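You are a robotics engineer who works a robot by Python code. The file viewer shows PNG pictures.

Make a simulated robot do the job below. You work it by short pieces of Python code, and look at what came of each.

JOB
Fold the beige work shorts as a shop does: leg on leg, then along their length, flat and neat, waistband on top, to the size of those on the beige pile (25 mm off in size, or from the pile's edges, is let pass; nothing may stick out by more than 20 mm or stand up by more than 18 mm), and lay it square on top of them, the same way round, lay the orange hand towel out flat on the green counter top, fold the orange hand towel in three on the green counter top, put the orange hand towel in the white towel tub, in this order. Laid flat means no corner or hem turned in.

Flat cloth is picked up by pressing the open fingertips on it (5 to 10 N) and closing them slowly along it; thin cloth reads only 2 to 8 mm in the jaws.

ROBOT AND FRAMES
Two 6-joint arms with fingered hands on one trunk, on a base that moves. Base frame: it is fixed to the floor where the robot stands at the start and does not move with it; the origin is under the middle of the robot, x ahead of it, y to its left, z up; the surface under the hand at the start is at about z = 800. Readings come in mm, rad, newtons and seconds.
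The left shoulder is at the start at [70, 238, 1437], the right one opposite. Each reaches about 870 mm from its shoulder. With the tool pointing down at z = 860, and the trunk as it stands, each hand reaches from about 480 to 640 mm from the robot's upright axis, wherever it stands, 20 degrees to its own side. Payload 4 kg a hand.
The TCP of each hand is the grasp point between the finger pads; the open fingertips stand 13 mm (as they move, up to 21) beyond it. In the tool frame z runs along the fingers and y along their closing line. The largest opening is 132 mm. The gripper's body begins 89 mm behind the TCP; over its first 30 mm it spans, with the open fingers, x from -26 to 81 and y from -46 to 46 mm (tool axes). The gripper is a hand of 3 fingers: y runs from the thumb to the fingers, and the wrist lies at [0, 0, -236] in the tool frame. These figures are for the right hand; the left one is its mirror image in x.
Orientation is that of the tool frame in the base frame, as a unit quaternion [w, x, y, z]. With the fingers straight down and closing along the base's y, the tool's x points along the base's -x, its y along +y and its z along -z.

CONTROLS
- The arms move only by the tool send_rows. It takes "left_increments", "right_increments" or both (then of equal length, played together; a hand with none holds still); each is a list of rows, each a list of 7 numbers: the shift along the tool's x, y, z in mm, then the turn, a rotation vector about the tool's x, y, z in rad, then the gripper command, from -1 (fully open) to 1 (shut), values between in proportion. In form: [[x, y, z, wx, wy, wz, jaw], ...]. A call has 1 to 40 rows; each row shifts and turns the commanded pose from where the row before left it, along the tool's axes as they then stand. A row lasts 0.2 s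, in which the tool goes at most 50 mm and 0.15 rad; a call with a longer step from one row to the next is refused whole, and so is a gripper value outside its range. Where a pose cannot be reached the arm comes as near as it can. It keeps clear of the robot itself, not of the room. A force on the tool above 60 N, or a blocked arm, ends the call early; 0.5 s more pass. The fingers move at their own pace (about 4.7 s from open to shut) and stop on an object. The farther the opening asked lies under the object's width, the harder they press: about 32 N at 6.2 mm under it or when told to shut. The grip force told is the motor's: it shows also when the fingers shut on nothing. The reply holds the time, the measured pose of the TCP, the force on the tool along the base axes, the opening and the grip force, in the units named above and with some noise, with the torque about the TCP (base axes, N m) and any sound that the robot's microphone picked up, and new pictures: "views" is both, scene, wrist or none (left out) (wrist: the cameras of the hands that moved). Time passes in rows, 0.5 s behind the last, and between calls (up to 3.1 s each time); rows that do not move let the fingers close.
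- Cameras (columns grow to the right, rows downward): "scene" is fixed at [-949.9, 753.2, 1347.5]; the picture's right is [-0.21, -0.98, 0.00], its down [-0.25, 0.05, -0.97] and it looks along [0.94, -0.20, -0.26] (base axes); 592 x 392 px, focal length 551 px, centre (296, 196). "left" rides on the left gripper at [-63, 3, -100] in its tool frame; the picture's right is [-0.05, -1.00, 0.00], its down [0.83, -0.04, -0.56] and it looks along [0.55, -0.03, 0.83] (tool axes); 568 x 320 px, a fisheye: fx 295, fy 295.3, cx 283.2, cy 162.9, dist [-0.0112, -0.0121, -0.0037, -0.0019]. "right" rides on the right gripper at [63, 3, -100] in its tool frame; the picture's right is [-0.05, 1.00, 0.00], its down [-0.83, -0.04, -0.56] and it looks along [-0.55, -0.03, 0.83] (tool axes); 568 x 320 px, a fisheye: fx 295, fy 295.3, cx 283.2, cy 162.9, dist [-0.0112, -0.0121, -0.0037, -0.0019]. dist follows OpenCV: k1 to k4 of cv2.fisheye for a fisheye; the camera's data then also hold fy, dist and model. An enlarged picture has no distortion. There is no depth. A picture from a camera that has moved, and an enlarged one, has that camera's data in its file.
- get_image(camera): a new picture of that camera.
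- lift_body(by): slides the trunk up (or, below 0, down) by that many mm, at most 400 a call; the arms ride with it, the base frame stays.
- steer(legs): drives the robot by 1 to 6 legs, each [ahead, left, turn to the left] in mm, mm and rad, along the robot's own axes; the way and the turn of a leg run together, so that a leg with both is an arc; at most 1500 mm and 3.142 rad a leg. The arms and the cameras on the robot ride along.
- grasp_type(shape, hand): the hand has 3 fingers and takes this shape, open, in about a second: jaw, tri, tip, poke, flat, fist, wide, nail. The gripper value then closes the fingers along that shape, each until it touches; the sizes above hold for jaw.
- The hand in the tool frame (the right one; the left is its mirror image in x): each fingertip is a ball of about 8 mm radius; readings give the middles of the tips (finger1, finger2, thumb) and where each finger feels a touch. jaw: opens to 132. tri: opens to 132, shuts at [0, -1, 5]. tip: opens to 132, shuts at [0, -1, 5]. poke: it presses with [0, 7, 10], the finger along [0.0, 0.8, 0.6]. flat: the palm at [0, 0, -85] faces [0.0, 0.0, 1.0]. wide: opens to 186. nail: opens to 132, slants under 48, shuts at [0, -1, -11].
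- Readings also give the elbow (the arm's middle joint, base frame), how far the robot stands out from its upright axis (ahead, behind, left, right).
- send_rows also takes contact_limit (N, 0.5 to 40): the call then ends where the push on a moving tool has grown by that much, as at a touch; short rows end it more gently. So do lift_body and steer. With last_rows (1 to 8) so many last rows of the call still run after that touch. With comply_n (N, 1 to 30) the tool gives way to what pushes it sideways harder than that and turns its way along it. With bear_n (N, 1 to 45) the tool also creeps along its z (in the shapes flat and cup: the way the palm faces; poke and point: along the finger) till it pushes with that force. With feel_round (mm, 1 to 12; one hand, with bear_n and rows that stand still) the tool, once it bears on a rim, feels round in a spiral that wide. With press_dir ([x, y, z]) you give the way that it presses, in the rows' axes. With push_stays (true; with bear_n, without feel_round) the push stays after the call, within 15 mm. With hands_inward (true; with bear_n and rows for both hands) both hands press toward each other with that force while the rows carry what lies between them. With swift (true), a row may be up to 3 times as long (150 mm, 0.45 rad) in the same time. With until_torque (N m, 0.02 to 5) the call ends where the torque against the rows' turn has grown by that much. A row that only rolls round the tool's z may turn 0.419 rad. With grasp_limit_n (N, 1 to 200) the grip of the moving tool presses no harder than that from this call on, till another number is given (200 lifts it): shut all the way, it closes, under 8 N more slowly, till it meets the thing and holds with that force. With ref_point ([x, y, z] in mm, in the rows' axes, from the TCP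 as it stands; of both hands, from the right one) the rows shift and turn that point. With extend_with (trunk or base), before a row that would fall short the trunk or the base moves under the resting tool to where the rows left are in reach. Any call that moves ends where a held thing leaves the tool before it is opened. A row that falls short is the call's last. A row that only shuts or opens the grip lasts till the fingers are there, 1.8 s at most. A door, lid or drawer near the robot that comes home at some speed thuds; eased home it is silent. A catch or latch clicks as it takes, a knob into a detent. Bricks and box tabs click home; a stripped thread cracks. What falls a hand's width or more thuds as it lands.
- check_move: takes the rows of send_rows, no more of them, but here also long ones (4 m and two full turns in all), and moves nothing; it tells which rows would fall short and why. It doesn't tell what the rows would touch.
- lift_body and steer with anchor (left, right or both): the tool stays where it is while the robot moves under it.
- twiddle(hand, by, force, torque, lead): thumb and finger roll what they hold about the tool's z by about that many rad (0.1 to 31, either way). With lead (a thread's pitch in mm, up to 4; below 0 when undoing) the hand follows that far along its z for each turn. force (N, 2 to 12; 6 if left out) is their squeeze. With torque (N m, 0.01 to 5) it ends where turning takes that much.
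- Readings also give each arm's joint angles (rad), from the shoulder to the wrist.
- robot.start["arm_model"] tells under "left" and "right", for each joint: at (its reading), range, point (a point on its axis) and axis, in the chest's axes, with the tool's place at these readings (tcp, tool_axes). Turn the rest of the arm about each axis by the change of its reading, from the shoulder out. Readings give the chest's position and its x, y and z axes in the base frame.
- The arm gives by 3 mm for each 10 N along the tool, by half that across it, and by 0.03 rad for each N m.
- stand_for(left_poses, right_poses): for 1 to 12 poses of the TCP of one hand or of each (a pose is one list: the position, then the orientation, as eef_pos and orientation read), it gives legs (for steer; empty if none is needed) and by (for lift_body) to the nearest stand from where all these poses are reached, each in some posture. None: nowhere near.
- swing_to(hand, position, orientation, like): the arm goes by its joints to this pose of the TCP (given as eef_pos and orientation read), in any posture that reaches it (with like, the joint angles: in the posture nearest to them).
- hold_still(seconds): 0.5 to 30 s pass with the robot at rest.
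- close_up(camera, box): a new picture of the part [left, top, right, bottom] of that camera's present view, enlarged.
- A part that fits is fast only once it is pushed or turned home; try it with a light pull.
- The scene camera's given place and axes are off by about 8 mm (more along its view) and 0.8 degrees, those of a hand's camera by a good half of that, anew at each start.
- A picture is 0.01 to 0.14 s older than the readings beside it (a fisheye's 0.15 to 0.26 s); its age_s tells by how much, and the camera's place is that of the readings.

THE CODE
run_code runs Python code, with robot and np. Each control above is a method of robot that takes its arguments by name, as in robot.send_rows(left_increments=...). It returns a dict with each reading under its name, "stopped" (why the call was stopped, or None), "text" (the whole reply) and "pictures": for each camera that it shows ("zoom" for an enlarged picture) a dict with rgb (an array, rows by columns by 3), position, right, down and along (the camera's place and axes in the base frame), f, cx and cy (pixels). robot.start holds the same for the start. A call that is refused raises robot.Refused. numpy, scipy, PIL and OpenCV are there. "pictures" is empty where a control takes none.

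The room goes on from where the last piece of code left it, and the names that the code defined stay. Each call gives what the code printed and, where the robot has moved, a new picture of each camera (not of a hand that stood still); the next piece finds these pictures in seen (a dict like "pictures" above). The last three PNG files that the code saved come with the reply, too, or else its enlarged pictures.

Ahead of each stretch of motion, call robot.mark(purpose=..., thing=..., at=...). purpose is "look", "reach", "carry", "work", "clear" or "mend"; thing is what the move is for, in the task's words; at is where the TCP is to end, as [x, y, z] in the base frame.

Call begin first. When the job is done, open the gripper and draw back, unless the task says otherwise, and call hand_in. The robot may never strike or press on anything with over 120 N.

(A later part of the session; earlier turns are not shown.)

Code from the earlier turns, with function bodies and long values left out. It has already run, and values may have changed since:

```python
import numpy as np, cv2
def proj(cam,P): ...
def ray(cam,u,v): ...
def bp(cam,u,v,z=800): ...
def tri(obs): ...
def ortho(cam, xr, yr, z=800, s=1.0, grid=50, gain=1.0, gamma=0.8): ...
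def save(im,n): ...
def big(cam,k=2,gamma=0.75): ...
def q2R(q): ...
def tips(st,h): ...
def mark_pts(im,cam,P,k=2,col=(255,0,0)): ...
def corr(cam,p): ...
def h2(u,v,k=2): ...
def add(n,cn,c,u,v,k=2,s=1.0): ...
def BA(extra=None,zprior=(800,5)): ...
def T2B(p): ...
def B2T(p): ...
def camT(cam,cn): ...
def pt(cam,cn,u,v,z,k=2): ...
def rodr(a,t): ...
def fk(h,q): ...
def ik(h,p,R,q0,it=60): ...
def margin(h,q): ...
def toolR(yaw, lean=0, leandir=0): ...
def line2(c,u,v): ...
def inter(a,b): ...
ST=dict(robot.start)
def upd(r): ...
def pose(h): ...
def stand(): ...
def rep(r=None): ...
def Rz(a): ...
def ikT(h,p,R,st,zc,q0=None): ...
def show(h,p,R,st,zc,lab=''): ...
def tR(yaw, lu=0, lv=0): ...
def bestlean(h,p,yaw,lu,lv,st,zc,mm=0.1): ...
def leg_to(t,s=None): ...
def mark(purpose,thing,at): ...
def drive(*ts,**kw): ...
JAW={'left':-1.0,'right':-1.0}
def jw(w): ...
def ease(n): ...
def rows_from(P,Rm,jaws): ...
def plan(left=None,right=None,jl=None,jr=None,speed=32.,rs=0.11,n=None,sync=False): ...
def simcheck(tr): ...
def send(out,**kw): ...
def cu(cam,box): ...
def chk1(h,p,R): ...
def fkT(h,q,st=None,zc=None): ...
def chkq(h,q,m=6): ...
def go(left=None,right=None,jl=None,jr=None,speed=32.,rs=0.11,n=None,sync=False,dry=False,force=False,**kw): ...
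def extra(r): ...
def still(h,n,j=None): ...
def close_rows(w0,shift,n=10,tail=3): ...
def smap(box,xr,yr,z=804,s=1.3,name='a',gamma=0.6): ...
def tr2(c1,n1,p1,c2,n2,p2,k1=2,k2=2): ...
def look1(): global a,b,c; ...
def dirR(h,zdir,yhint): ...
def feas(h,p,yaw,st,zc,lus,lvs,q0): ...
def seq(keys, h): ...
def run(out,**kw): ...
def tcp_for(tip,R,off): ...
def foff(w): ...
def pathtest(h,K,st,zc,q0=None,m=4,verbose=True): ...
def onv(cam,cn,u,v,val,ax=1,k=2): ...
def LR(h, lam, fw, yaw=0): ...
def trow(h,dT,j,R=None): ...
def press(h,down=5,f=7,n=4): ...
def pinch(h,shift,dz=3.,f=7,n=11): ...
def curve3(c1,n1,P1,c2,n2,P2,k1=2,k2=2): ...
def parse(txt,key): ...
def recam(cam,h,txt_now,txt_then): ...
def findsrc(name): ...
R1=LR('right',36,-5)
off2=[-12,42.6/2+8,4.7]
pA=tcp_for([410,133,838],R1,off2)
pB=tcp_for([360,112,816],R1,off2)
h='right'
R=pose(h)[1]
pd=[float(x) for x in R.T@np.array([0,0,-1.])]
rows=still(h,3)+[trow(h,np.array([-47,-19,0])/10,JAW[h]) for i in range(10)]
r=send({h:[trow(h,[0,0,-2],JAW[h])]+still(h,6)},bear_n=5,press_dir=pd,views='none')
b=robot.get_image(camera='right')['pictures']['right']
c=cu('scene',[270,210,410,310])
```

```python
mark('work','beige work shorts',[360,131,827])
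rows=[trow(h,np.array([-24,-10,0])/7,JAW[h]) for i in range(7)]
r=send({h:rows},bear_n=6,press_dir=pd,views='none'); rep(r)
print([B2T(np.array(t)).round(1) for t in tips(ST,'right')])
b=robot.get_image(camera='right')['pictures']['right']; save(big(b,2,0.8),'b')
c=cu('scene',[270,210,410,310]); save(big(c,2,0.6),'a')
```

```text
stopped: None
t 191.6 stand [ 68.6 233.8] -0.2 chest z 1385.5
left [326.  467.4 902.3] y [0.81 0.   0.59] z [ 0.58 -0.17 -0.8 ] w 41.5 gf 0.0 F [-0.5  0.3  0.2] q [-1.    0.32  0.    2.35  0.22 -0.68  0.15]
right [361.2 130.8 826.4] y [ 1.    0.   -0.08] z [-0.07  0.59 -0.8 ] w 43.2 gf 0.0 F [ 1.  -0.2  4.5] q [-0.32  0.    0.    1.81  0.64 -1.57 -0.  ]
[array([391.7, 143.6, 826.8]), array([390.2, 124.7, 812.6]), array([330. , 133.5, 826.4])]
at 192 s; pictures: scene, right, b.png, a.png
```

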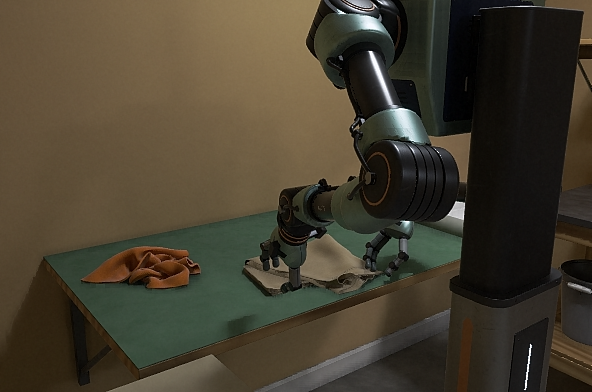

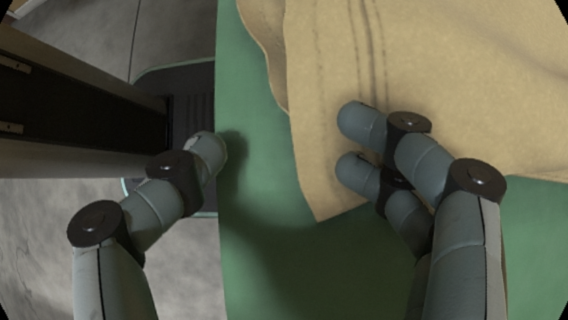

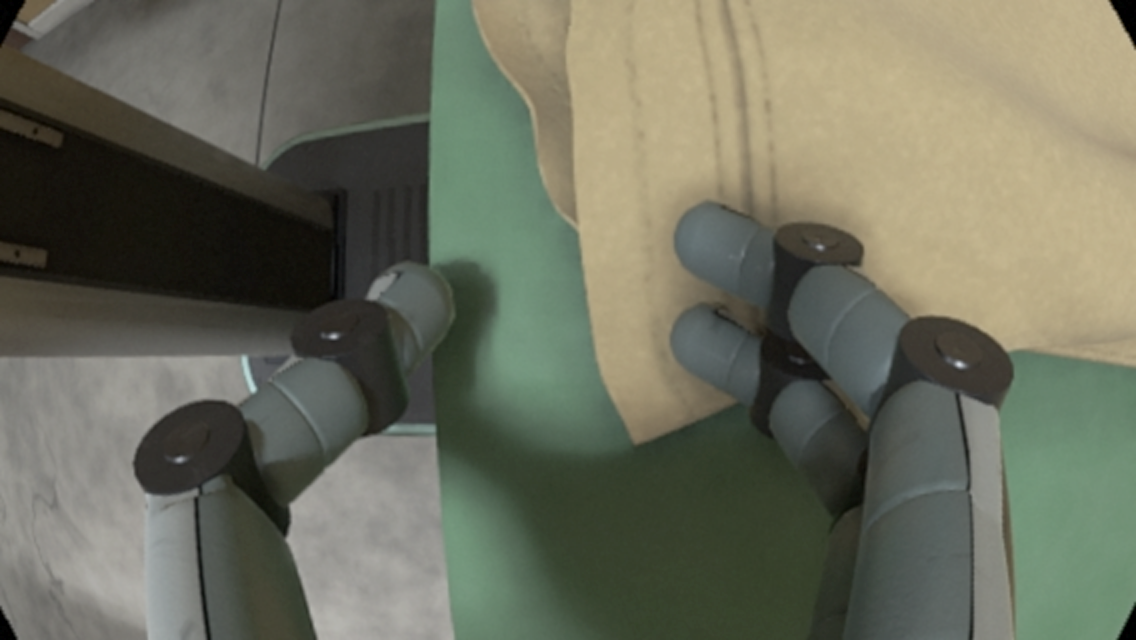

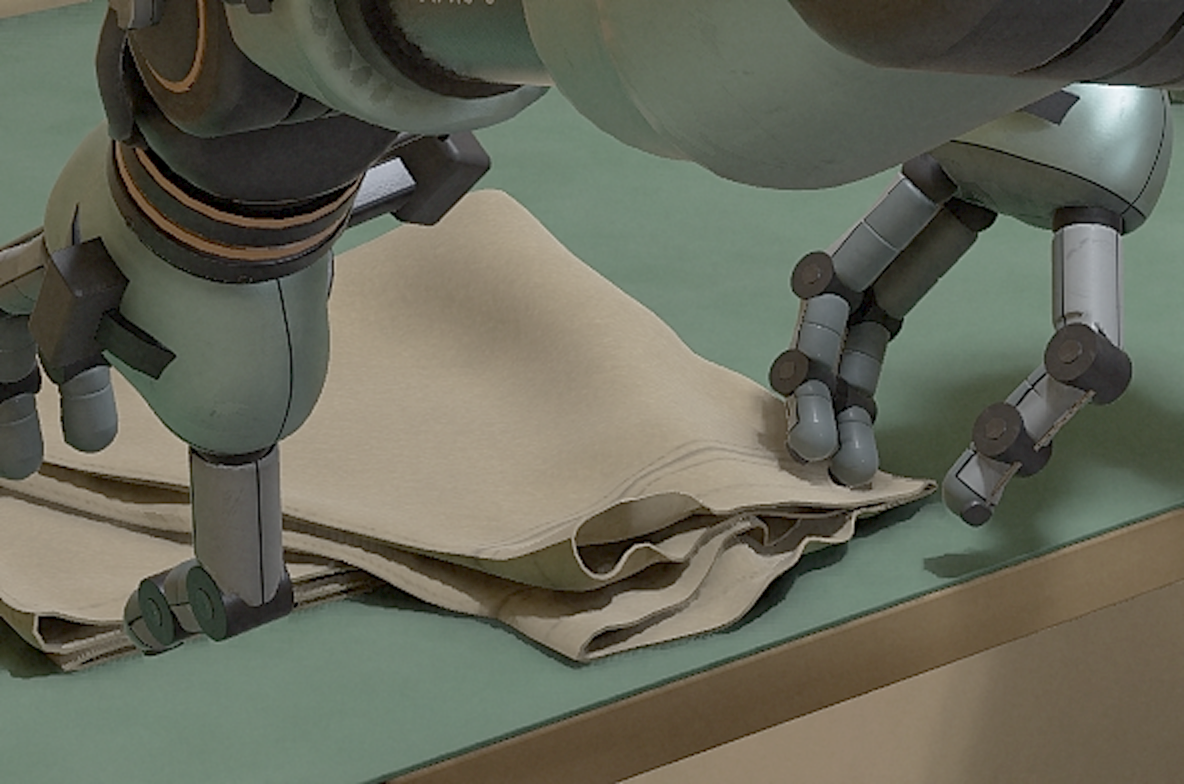

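```python
mark('work','beige work shorts',[337,126,826])
rows=[trow(h,np.array([-24,-5,0])/7,JAW[h]) for i in range(7)]
r=send({h:rows},bear_n=6,press_dir=pd,views='none'); rep(r)
print([B2T(np.array(t)).round(1) for t in tips(ST,'right')])
b=robot.get_image(camera='right')['pictures']['right']; save(big(b,2,0.8),'b')
c=cu('scene',[240,195,410,310]); save(big(c,2,0.6),'a')
```

```text
stopped: None
t 193.5 stand [ 68.6 233.8] -0.2 chest z 1385.5
left [325.8 467.6 902.3] y [0.81 0.   0.59] z [ 0.58 -0.17 -0.8 ] w 41.5 gf 0.0 F [-0.7  0.2  0.6] q [-1.    0.32  0.    2.35  0.22 -0.68  0.15]
right [337.7 126.8 826.4] y [ 1.    0.   -0.08] z [-0.06  0.59 -0.8 ] w 42.9 gf 0.1 F [ 1.6 -0.1  6.4] q [-0.39  0.02  0.    1.86  0.65 -1.55 -0.01]
[array([368.2, 139.5, 827. ]), array([366.4, 120.5, 811.9]), array([306.5, 129.6, 826.3])]
at 194 s; pictures: scene, right, b.png, a.png
```

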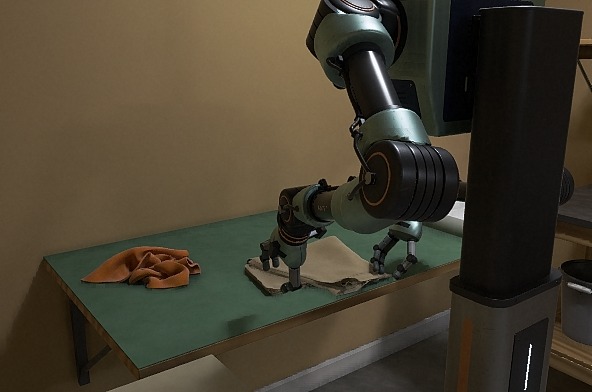

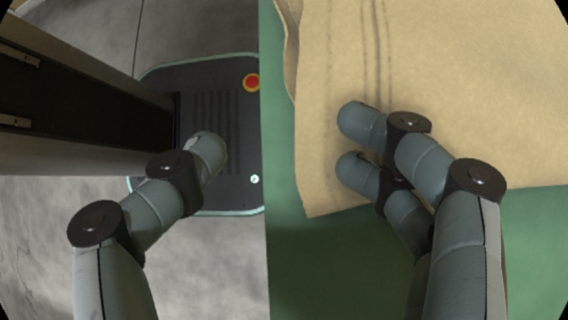

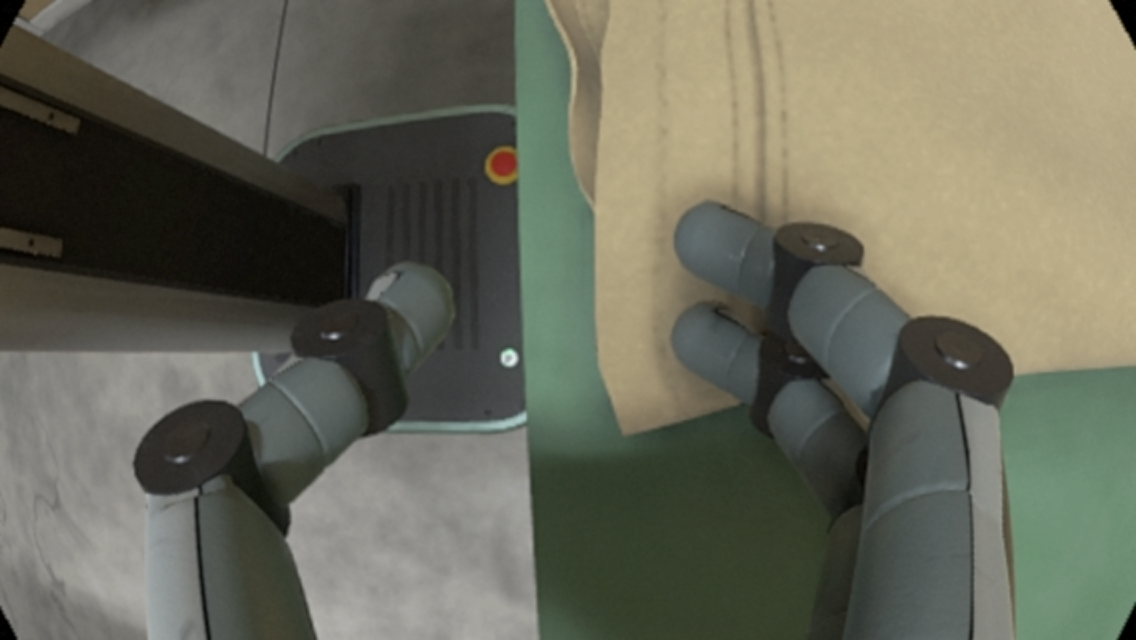

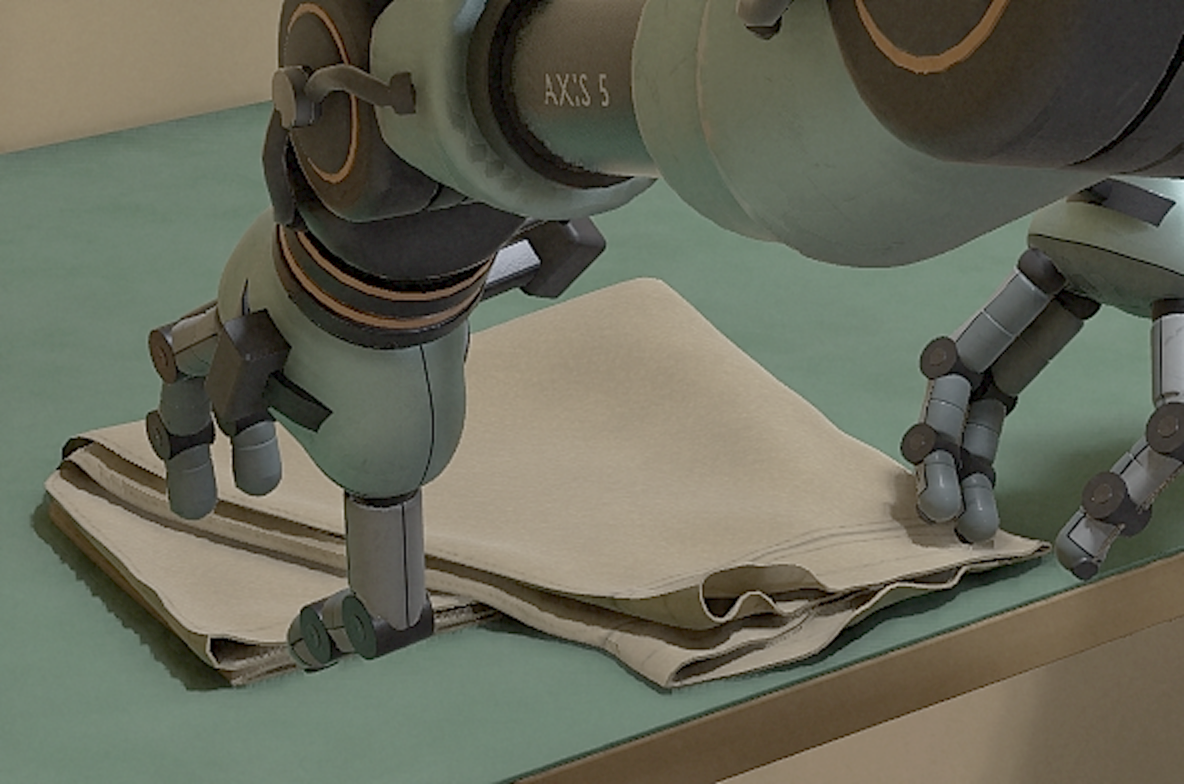

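```python
mark('reach','beige work shorts',[520,70,935])
r=go(right=[((338,122,850),None),((400,95,905),LR('right',42,0)),((520,70,935),LR('right',50,8))],
     left=[((400,455,925),LR('left',22,24)),((520,420,945),LR('left',45,8))],speed=28,views='none')
a=robot.get_image(camera='left')['pictures']['left']
b=robot.get_image(camera='right')['pictures']['right']
c=cu('scene',[235,205,400,305]); save(big(c,2,0.6),'a')
a2=cu('left',[130,0,470,210]); save(big(a2,2,0.7),'b')
b2=cu('right',[90,0,430,210]); save(big(b2,2,0.8),'c')
```

```text
left rows 12 worst err 0.0 min marg 0.15 max dq 0.15 end q [ 0.04  0.39  0.    1.68  1.17 -1.55  0.04]
right rows 12 worst err 0.0 min marg 0.17 max dq 0.09 end q [ 0.06  0.31  0.    1.61  1.19 -1.54 -0.03]
stopped: None
t 197.3 stand [ 68.6 233.8] -0.2 chest z 1385.5
left [521.4 420.  943.7] y [ 0.99 -0.    0.14] z [ 0.1  -0.71 -0.7 ] w 41.5 gf 0.1 F [-0.1  0.2 -0.3] q [ 0.04  0.39  0.    1.69  1.18 -1.54  0.04]
right [519.6  69.5 930.4] y [0.99 0.   0.13] z [ 0.08  0.77 -0.64] w 42.6 gf 0.1 F [-0.4 -0.5  1.2] q [ 0.05  0.31  0.    1.61  1.19 -1.54 -0.03]
at 197 s; pictures: scene, right, left, a.png, b.png, c.png
```

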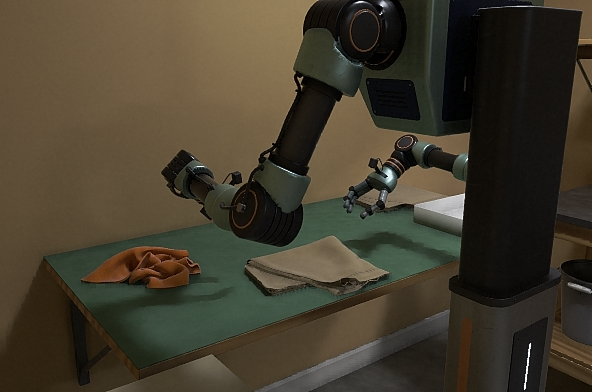

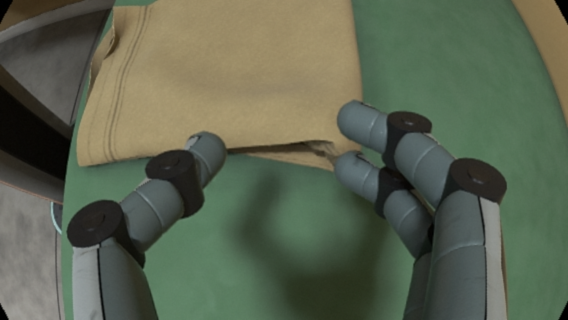

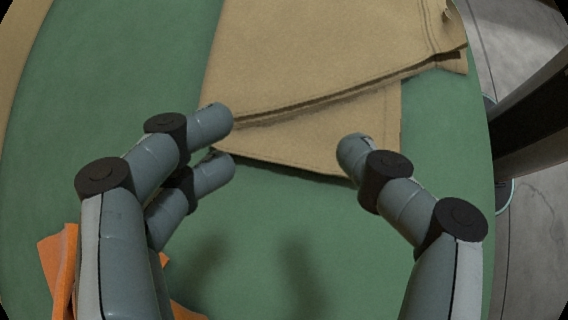

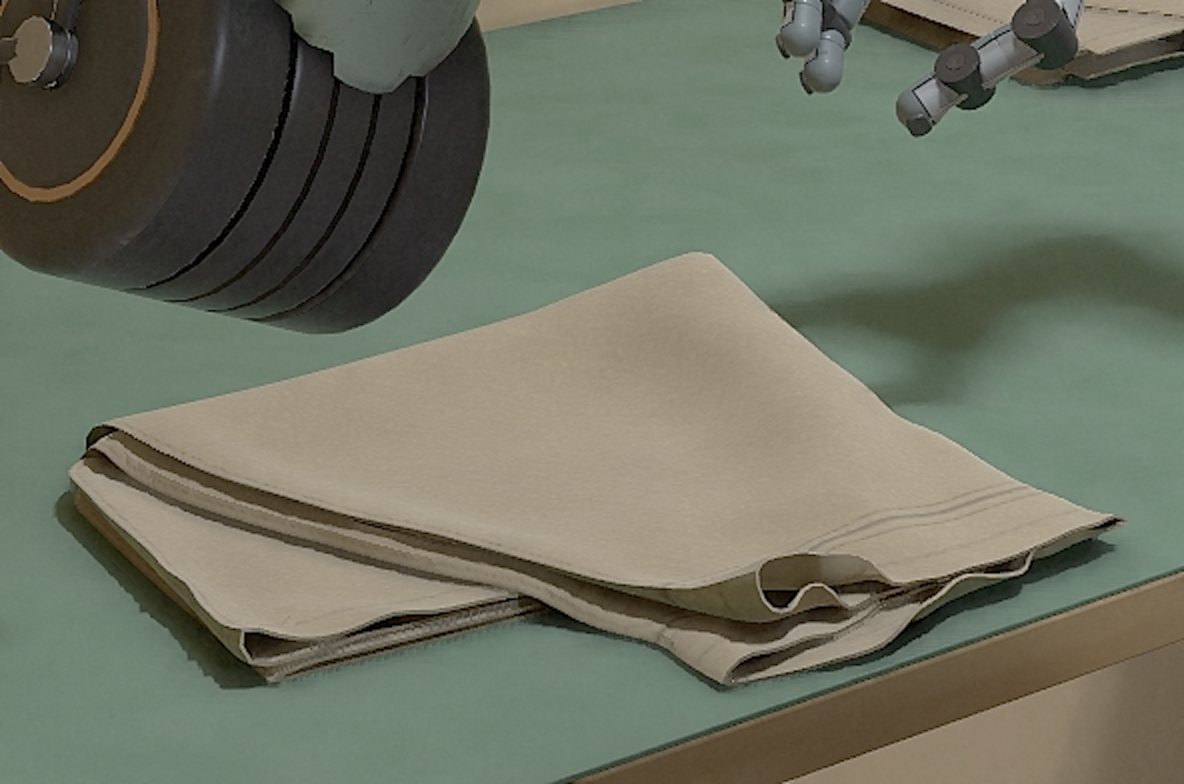

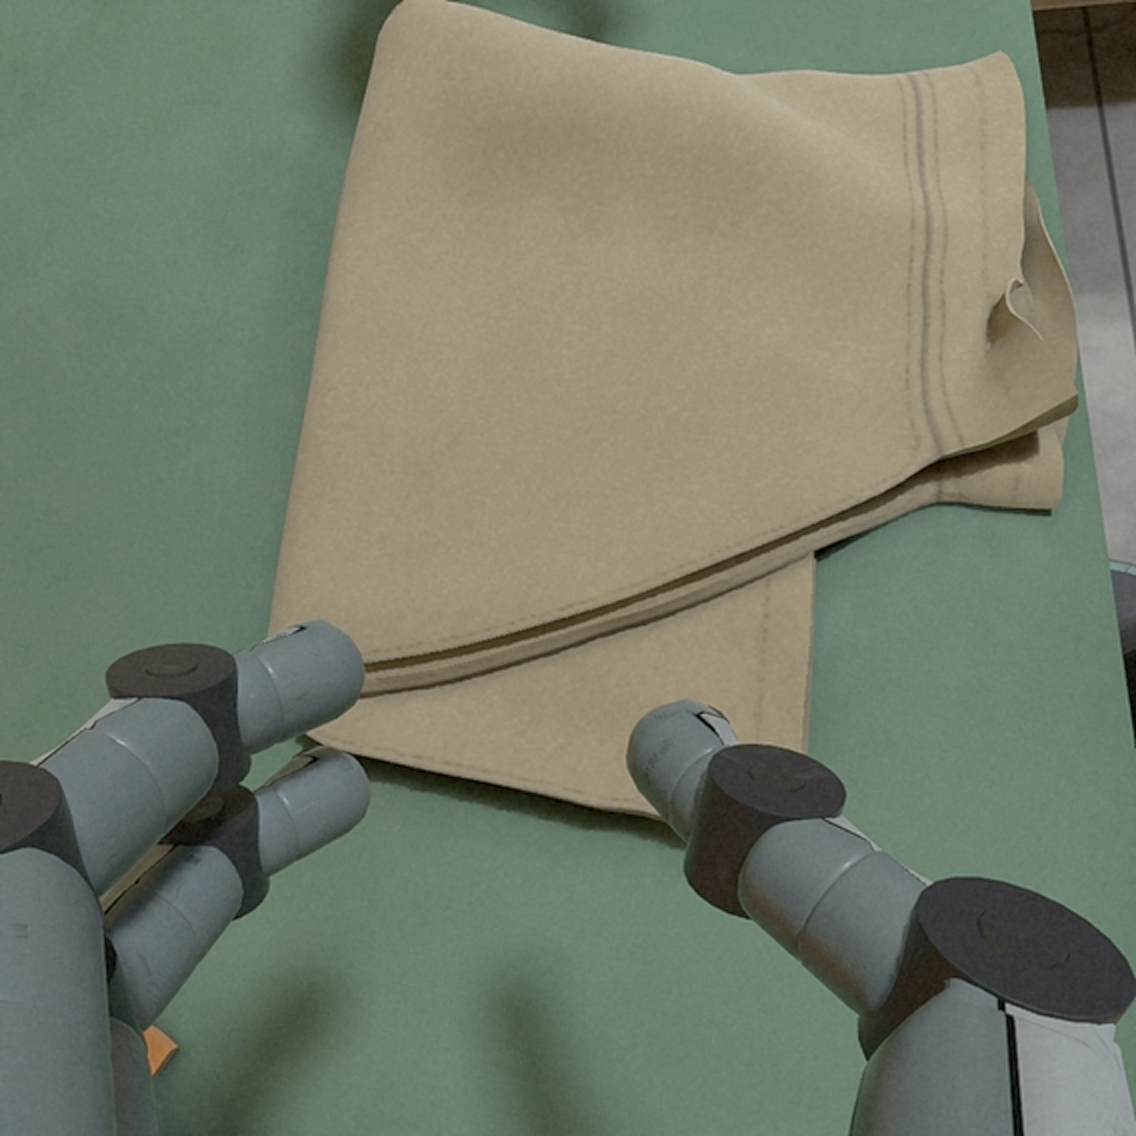

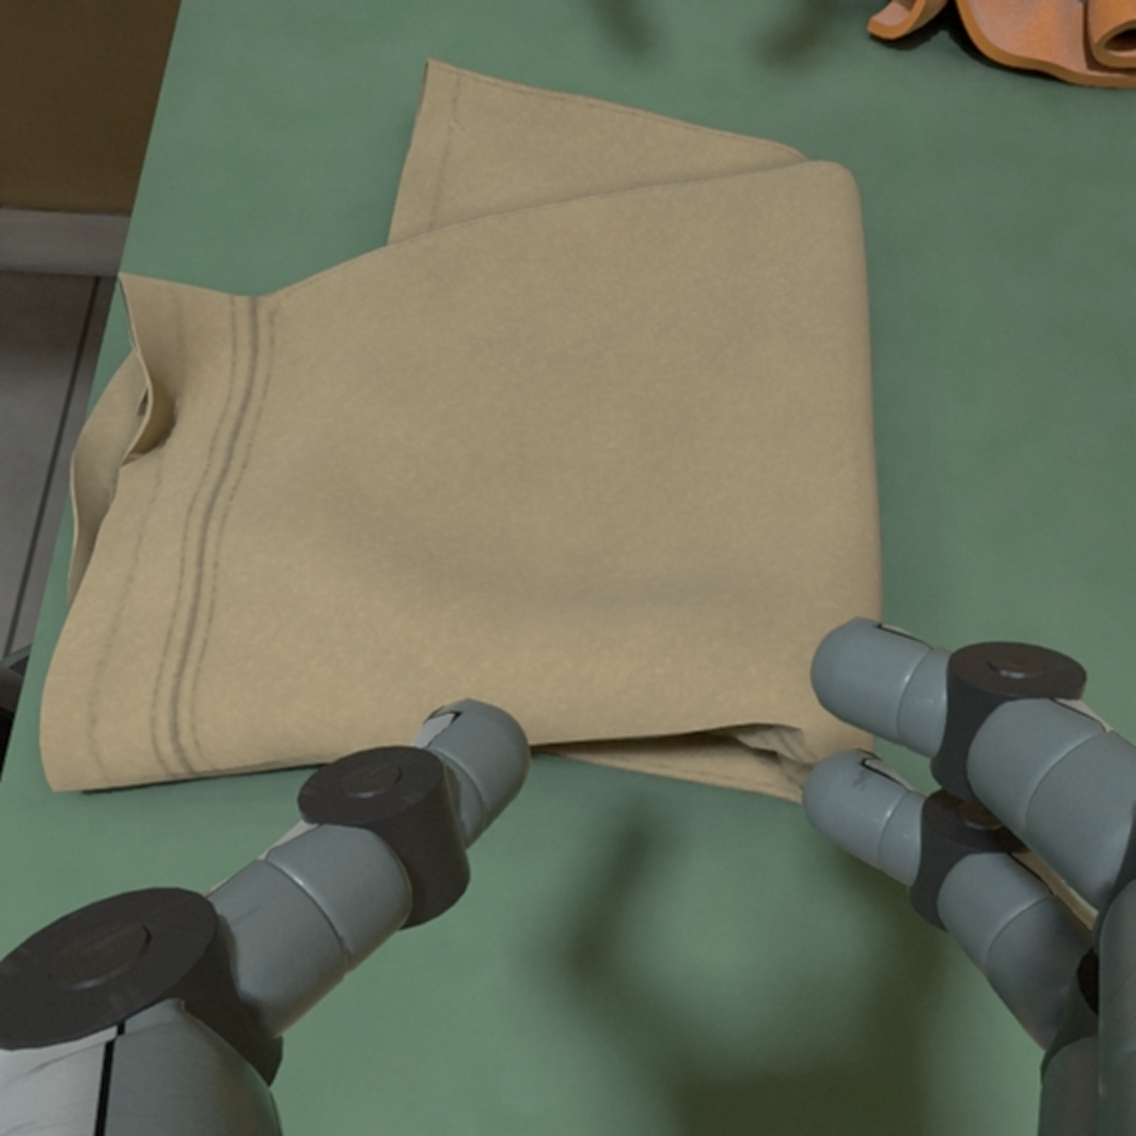

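```python
print('waist right corner',tr2(a2,'left',(1000,52),b2,'right',(55,790)), tr2(c,'scene',(1122,520),b2,'right',(55,790)))
print('waist L-left corner',tr2(a2,'left',(1076,395),b2,'right',(120,274)), tr2(c,'scene',(758,570),b2,'right',(120,274)))
print('waist R-left corner',tr2(a2,'left',(1052,512),c,'scene',(724,683)))
print('kink',tr2(a2,'left',(1012,281),c,'scene',(815,555)),tr2(a2,'left',(1012,281),b2,'right',(138,448)))
print('hem left top',tr2(c,'scene',(243,630),b2,'right',(428,60)))
print('hump',tr2(c,'scene',(700,253),a2,'left',(420,0)),tr2(c,'scene',(700,253),b2,'right',(790,724)))
print('fold left top',tr2(c,'scene',(103,427),b2,'right',(830,162)))
print('seam R',tr2(a2,'left',(922,72),b2,'right',(185,775)),'seam L',tr2(a2,'left',(938,458),b2,'right',(255,297)))
o1=ortho(camT(a2,'left'),(300,680),(50,470),z=818,s=1.6,gamma=0.7)
o2=ortho(camT(b2,'right'),(300,680),(50,470),z=818,s=1.6,gamma=0.8)
save(np.hstack([o1,o2]),'c')
```

```text
waist right corner (array([347.6, 100.4, 812.8]), 1.8) (array([346.6, 102.1, 812.3]), 2.0)
waist L-left corner (array([351.9, 272.5, 836.6]), 3.0) (array([347.9, 274.7, 836.4]), 0.0)
waist R-left corner (array([343.9, 292.9, 802.3]), 1.0)
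kink (array([367.3, 227.9, 827.2]), 4.7) (array([358.3, 215.4, 822.4]), 2.5)
hem left top (array([436.7, 417.5, 821.5]), 0.3)
hump (array([572.5, 107.6, 850.9]), 0.3) (array([564.5, 110.4, 851.6]), 3.7)
fold left top (array([603.7, 365.5, 827.5]), 0.4)
seam R (array([379.1, 106.1, 810.4]), 1.1) seam L (array([387. , 283.4, 821.4]), 3.0)
at 197 s; pictures: c.png
```

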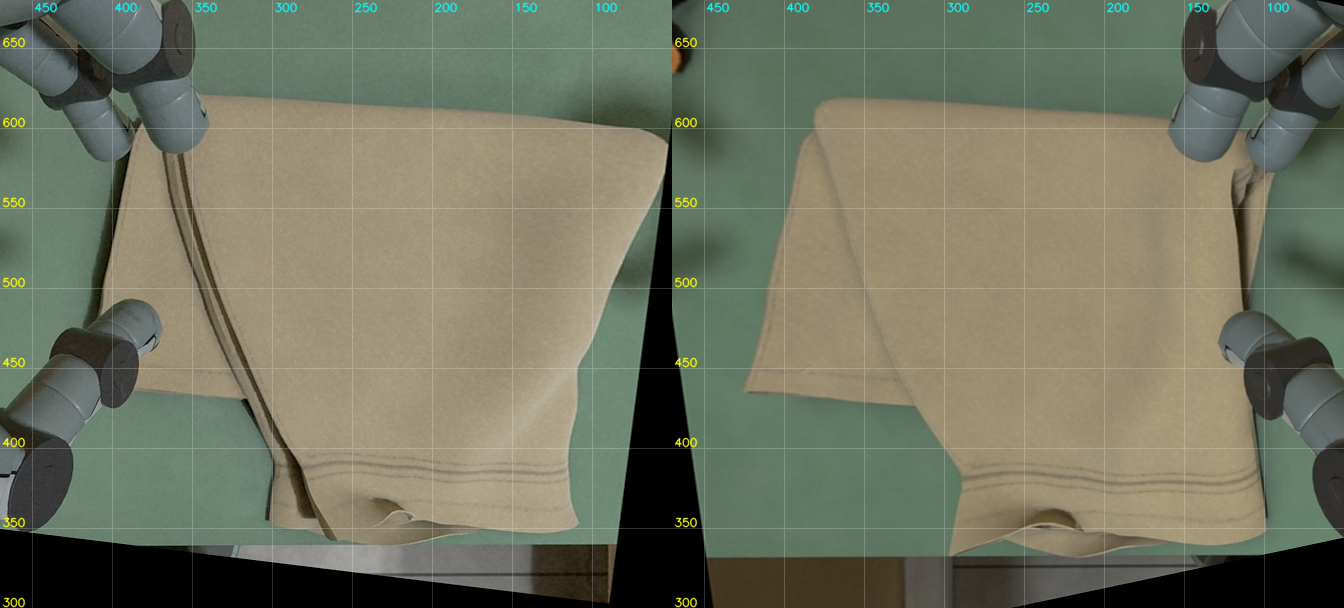

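```python
print(robot.start['text'][:3000])
print([k for k in ST.keys()])
```

```text
clock: 0.0
left_eef_pos: [422.5, 462.0, 1047.6]
left_orientation: [0.0, 0.001, 1.0, -0.001]
left_wrist_force: [0.0, 0.0, 0.0]
left_moment: [0.0, 0.0, 0.0]
left_grip_width: 131.9
left_gripper_force: 0.1
left_shape: jaw
left_fingertips: [[-12.5, 74.3, 5.2], [12.1, 74.1, 5.2], [0.3, -75.1, 5.0]]
left_joint angles: [0.037, 0.937, 0.0, 1.801, 0.956, -1.742, 1.758]
left_elbow: [107.0, 496.0, 1249.0]
right_eef_pos: [544.1, -236.8, 1031.0]
right_orientation: [-0.001, 0.0, 1.0, -0.001]
right_wrist_force: [0.0, 0.0, 0.0]
right_moment: [0.0, 0.0, 0.0]
right_grip_width: 131.9
right_gripper_force: 0.0
right_shape: jaw
right_fingertips: [[12.3, 73.7, 5.5], [-11.9, 73.7, 5.6], [0.1, -74.6, 3.7]]
right_joint angles: [0.471, 0.0, 0.0, 1.527, 0.0, -1.997, -1.571]
right_elbow: [242.0, -238.0, 1165.0]
trunk travel left (down, up): [-883.0, 57.0]
robot x, y, heading: [3.5, -2.2, -0.001]
stands out: [580.0, 240.0, 570.0, 320.0]
chest position: [3.4, 1.4, 1436.9]
chest axes: [[1.0, 0.0, -0.0024], [0.0, 1.0, -0.001], [0.0024, 0.001, 1.0]]
['stopped', 'text', 'clock', 'left_eef_pos', 'left_orientation', 'left_wrist_force', 'left_moment', 'left_grip_width', 'left_gripper_force', 'left_shape', 'left_fingertips', 'left_joint angles', 'left_elbow', 'right_eef_pos', 'right_orientation', 'right_wrist_force', 'right_moment', 'right_grip_width', 'right_gripper_force', 'right_shape', 'right_fingertips', 'right_joint angles', 'right_elbow', 'trunk travel left (down, up)', 'robot x, y, heading', 'stands out', 'chest position', 'chest axes', 'pictures', 'arm_model', 'left hand out of reach, approached as far as the arm can', "left joints allow a turn about the tool's z of", 'left_mean force', 'right_mean force', "right joints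 allow a turn about the tool's z of", 'left_touch', 'right_touch']
at 197 s; pictures: none, as the robot has not moved
```

```python
R1=LR('right',24,-3); off2=[-12,42.6/2+8,4.7]
pA=tcp_for([589,119,868],R1,off2); pB=tcp_for([589,119,824],R1,off2)
RL=LR('left',24,3); pL=np.array([592,350,900])
mark('work','beige work shorts',pB)
r=go(right=[(pA+[-8,-10,25],R1),(pA,R1),(pB,R1)],left=[(pL,RL)],speed=22,views='none')
r=send({'right':[trow('right',[0,0,-3],JAW['right'])]+still('right',9)},bear_n=15,press_dir=[float(x) for x in R1.T@np.array([0,0,-1.])],views='none'); rep(r); extra(r)
print([B2T(np.array(t)).round(1) for t in tips(ST,'right')])
b=robot.get_image(camera='right')['pictures']['right']; save(big(b,2,0.8),'b')
c=cu('scene',[235,205,400,305]); save(big(c,2,0.6),'a')
a=robot.get_image(camera='left')['pictures']['left']; save(big(a,2,0.7),'c')
```

```text
left rows 11 worst err 0.0 min marg 0.09 max dq 0.10 end q [ 0.32 -0.06  0.    1.42  0.37 -1.67  0.06]
right rows 11 worst err 0.0 min marg 0.06 max dq 0.18 end q [ 0.3  -0.09  0.    1.24  0.34 -1.58  0.03]
stopped: None
t 200.5 stand [ 68.6 233.8] -0.2 chest z 1385.5
left [591.7 349.8 900. ] y [1.   0.   0.05] z [ 0.05 -0.4  -0.91] w 41.5 gf 0.0 F [-0.2  0.3  0. ] q [ 0.3  -0.06  0.    1.46  0.36 -1.68  0.06]
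right [560.5 127.6 834.7] y [ 1.   -0.   -0.05] z [-0.04  0.4  -0.91] w 42.9 gf 0.2 F [-0.1 -0.6  2. ] q [ 0.28 -0.09  0.    1.28  0.34 -1.58  0.04]
stopped: None
t 203.1 stand [ 68.6 233.8] -0.2 chest z 1385.6
left [590.9 350.1 900.4] y [1.   0.   0.06] z [ 0.05 -0.4  -0.91] w 41.5 gf 0.1 F [-0.1  0.2  0. ] q [ 0.3  -0.06  0.    1.45  0.36 -1.68  0.06]
right [563.7 127.9 824.7] y [ 1.   -0.   -0.03] z [-0.03  0.41 -0.91] w 42.3 gf 0.1 F [-0.6 -0.5 16. ] q [ 0.29 -0.09  0.    1.23  0.34 -1.54  0.02]
  >> left_mean force: [-0.24, 0.27, -0.19]
  >> right_mean force: [0.39, -0.22, 11.31]
[array([594.2, 140.8, 823.9]), array([592.4, 119.8, 814.9]), array([532.6, 130.3, 822.6])]
at 203 s; pictures: scene, right, left, b.png, a.png, c.png
```

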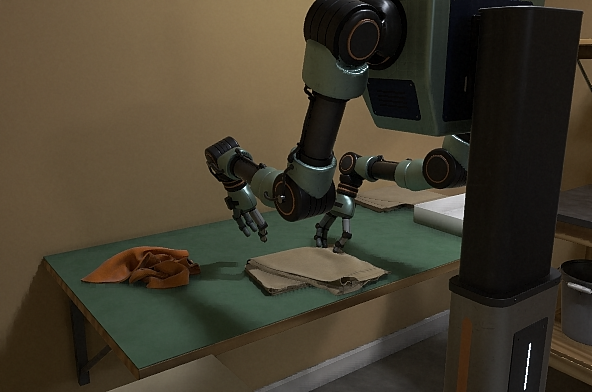

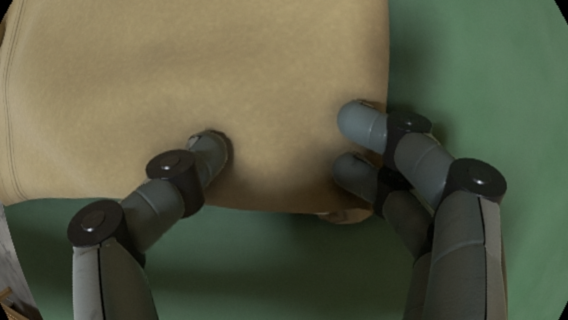

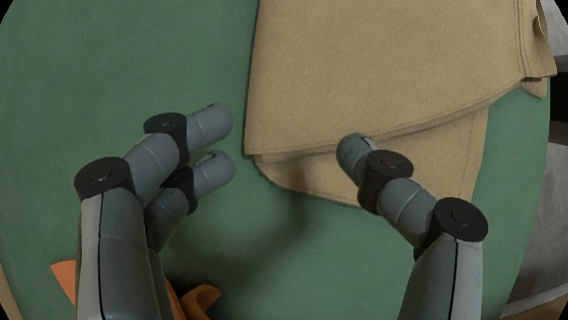

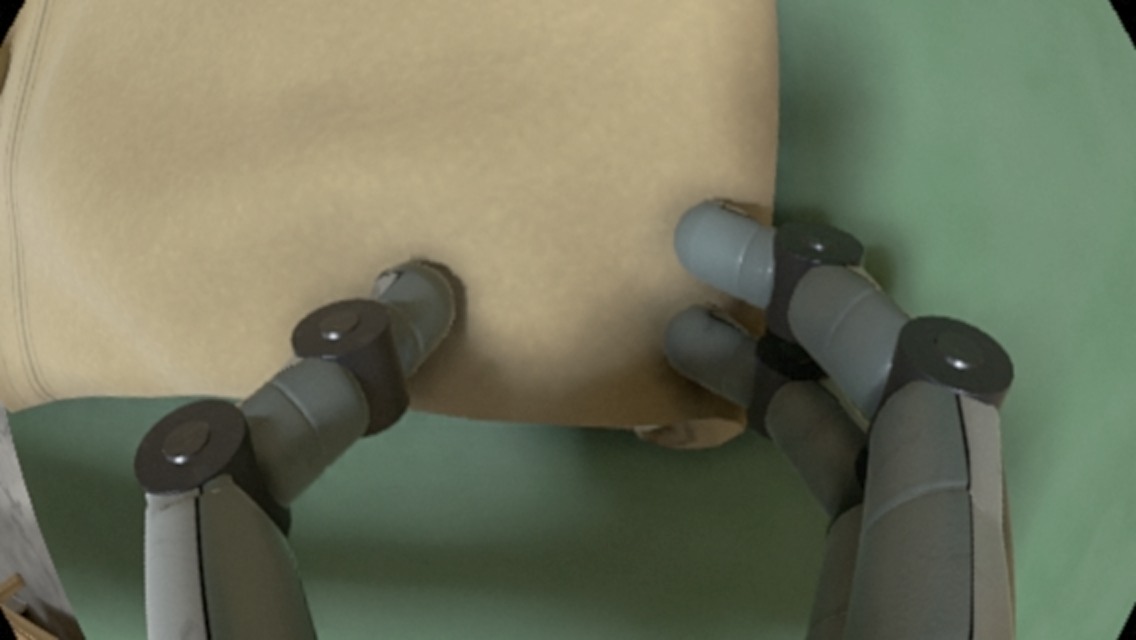

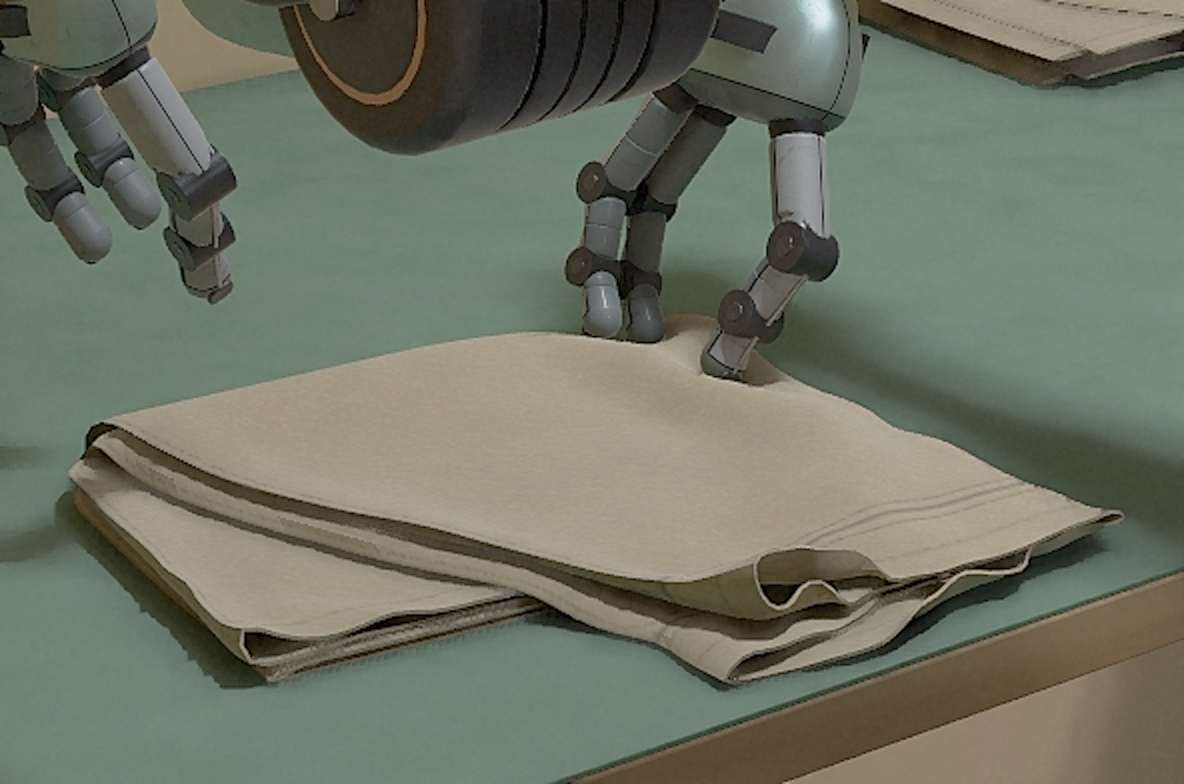

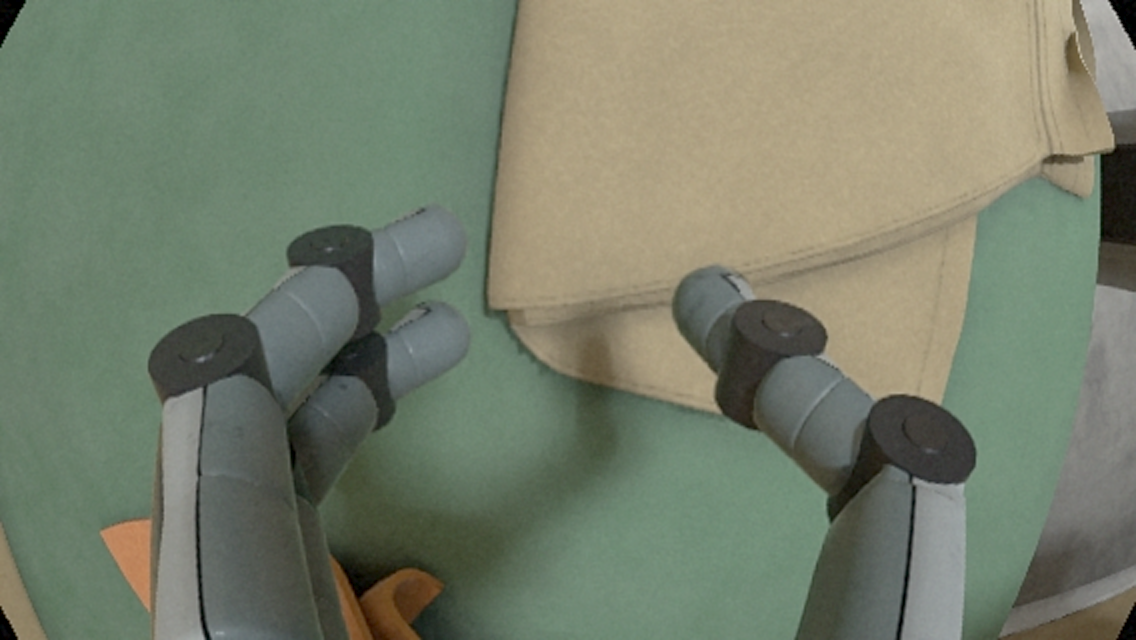

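```python
mark('reach','beige work shorts',[596,128,890])
r=go(right=[((564,127,855),None),((596,124,890),LR('right',24,3))],speed=16,views='none')
b=robot.get_image(camera='right')['pictures']['right']; save(big(b,2,0.8),'b')
c=cu('scene',[235,205,400,305]); save(big(c,2,0.6),'a')
```

```text
right rows 6 worst err 0.0 min marg 0.06 max dq 0.07 end q [ 0.33 -0.08  0.    1.36  0.34 -1.64  0.04]
stopped: None
t 205.1 stand [ 68.6 233.8] -0.2 chest z 1385.5
left [591.8 349.9 900.2] y [1.   0.   0.05] z [ 0.05 -0.4  -0.91] w 41.5 gf 0.0 F [-0.1  0.5 -0.2] q [ 0.3  -0.06  0.    1.46  0.36 -1.68  0.06]
right [594.6 123.8 882.7] y [ 1.   -0.    0.03] z [ 0.03  0.4  -0.91] w 44.7 gf 0.0 F [-0.4 -0.6  0.7] q [ 0.33 -0.09  0.    1.36  0.33 -1.64  0.05]
at 205 s; pictures: scene, right, b.png, a.png
```

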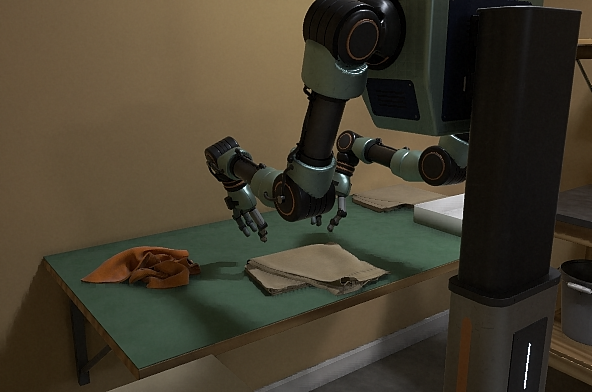

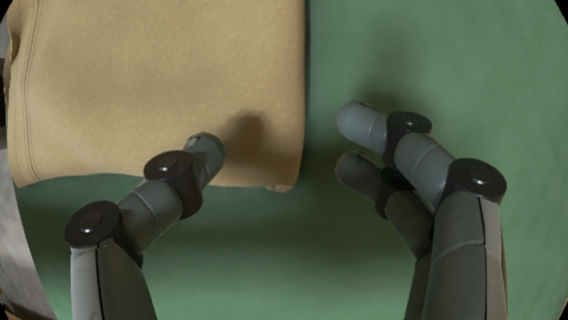

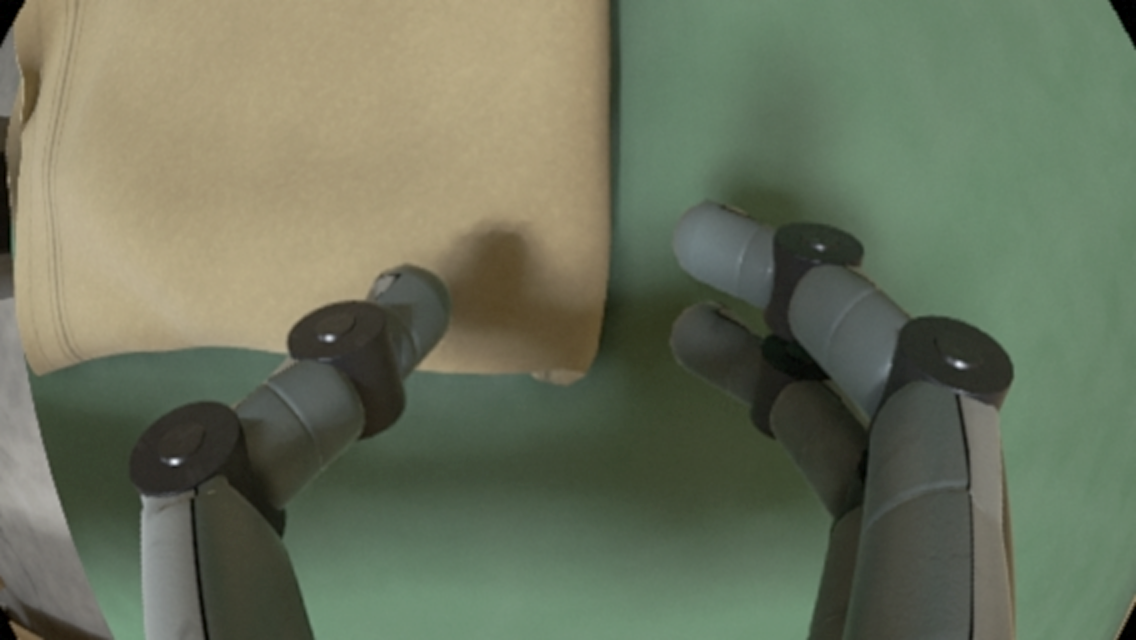

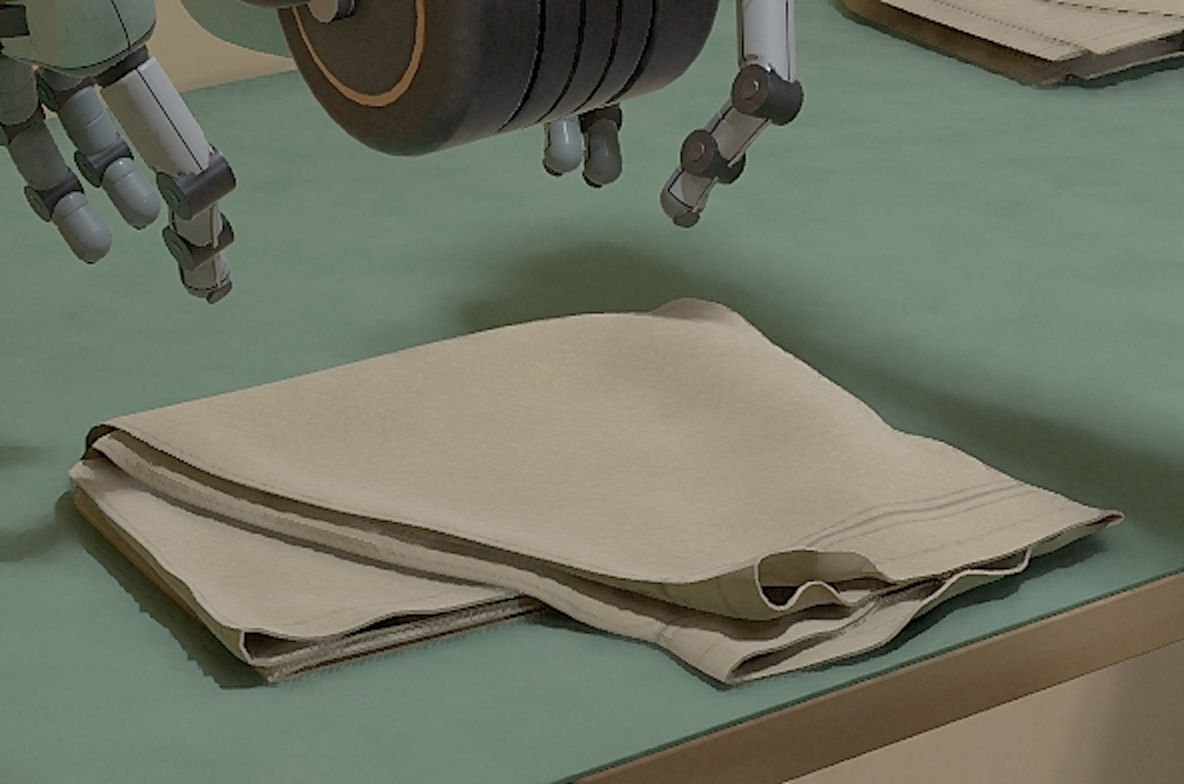

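```python
def minfw(x,z,zc,lam,yy=105):
    out=[]
    for fw in range(-20,46,5):
        q,e=ikT('left',(x,yy,z),LR('left',lam,fw),[0,0,0],zc,[0.3,0.0,0,1.5,0.4,-1.6,0])
        if e<0.5 and margin('left',q)>0.04 and q[3]>0.35: out.append(fw)
    return (out[0],out[-1]) if out else None
for lam in (24,30):
    print('lam',lam)
    for x,z,zc in [(525,830,1385),(525,1000,1385),(525,1100,1490),(460,1100,1490),(500,1100,1490),(528,1004,1490),(590,958,1490),(495,958,1490),(495,958,1310),(560,910,1490),(560,910,1310),(560,910,1250),(643,848,1310),(643,848,1250),(643,848,1385),(665,848,1250)]:
        print((x,z,zc),minfw(x,z,zc,lam))
o2=ortho(camT(b,'right'),(480,680),(50,300),z=815,s=2.5,gamma=0.8)
a=robot.get_image(camera='left')['pictures']['left']
o1=ortho(camT(a,'left'),(480,680),(200,450),z=815,s=2.5,gamma=0.8)
save(np.hstack([o1,o2]),'c')
```

```text
lam 24
(525, 830, 1385) (-15, 45)
(525, 1000, 1385) None
(525, 1100, 1490) (0, 5)
(460, 1100, 1490) None
(500, 1100, 1490) None
(528, 1004, 1490) (-20, 20)
(590, 958, 1490) (-5, 45)
(495, 958, 1490) (-20, 25)
(495, 958, 1310) None
(560, 910, 1490) (-5, 45)
(560, 910, 1310) (-20, 15)
(560, 910, 1250) (10, 10)
(643, 848, 1310) (0, 45)
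(643, 848, 1250) (-5, 45)
(643, 848, 1385) (10, 45)
(665, 848, 1250) (0, 45)
lam 30
(525, 830, 1385) (-15, 45)
(525, 1000, 1385) (0, 45)
(525, 1100, 1490) (-5, 45)
(460, 1100, 1490) (5, 45)
(500, 1100, 1490) (0, 45)
(528, 1004, 1490) (-20, 45)
(590, 958, 1490) (-5, 45)
(495, 958, 1490) (-20, 45)
(495, 958, 1310) (10, 45)
(560, 910, 1490) (-5, 45)
(560, 910, 1310) (-20, 45)
(560, 910, 1250) (5, 45)
(643, 848, 1310) (0, 45)
(643, 848, 1250) (-5, 45)
(643, 848, 1385) (15, 45)
(665, 848, 1250) (0, 45)
at 205 s; pictures: c.png
```

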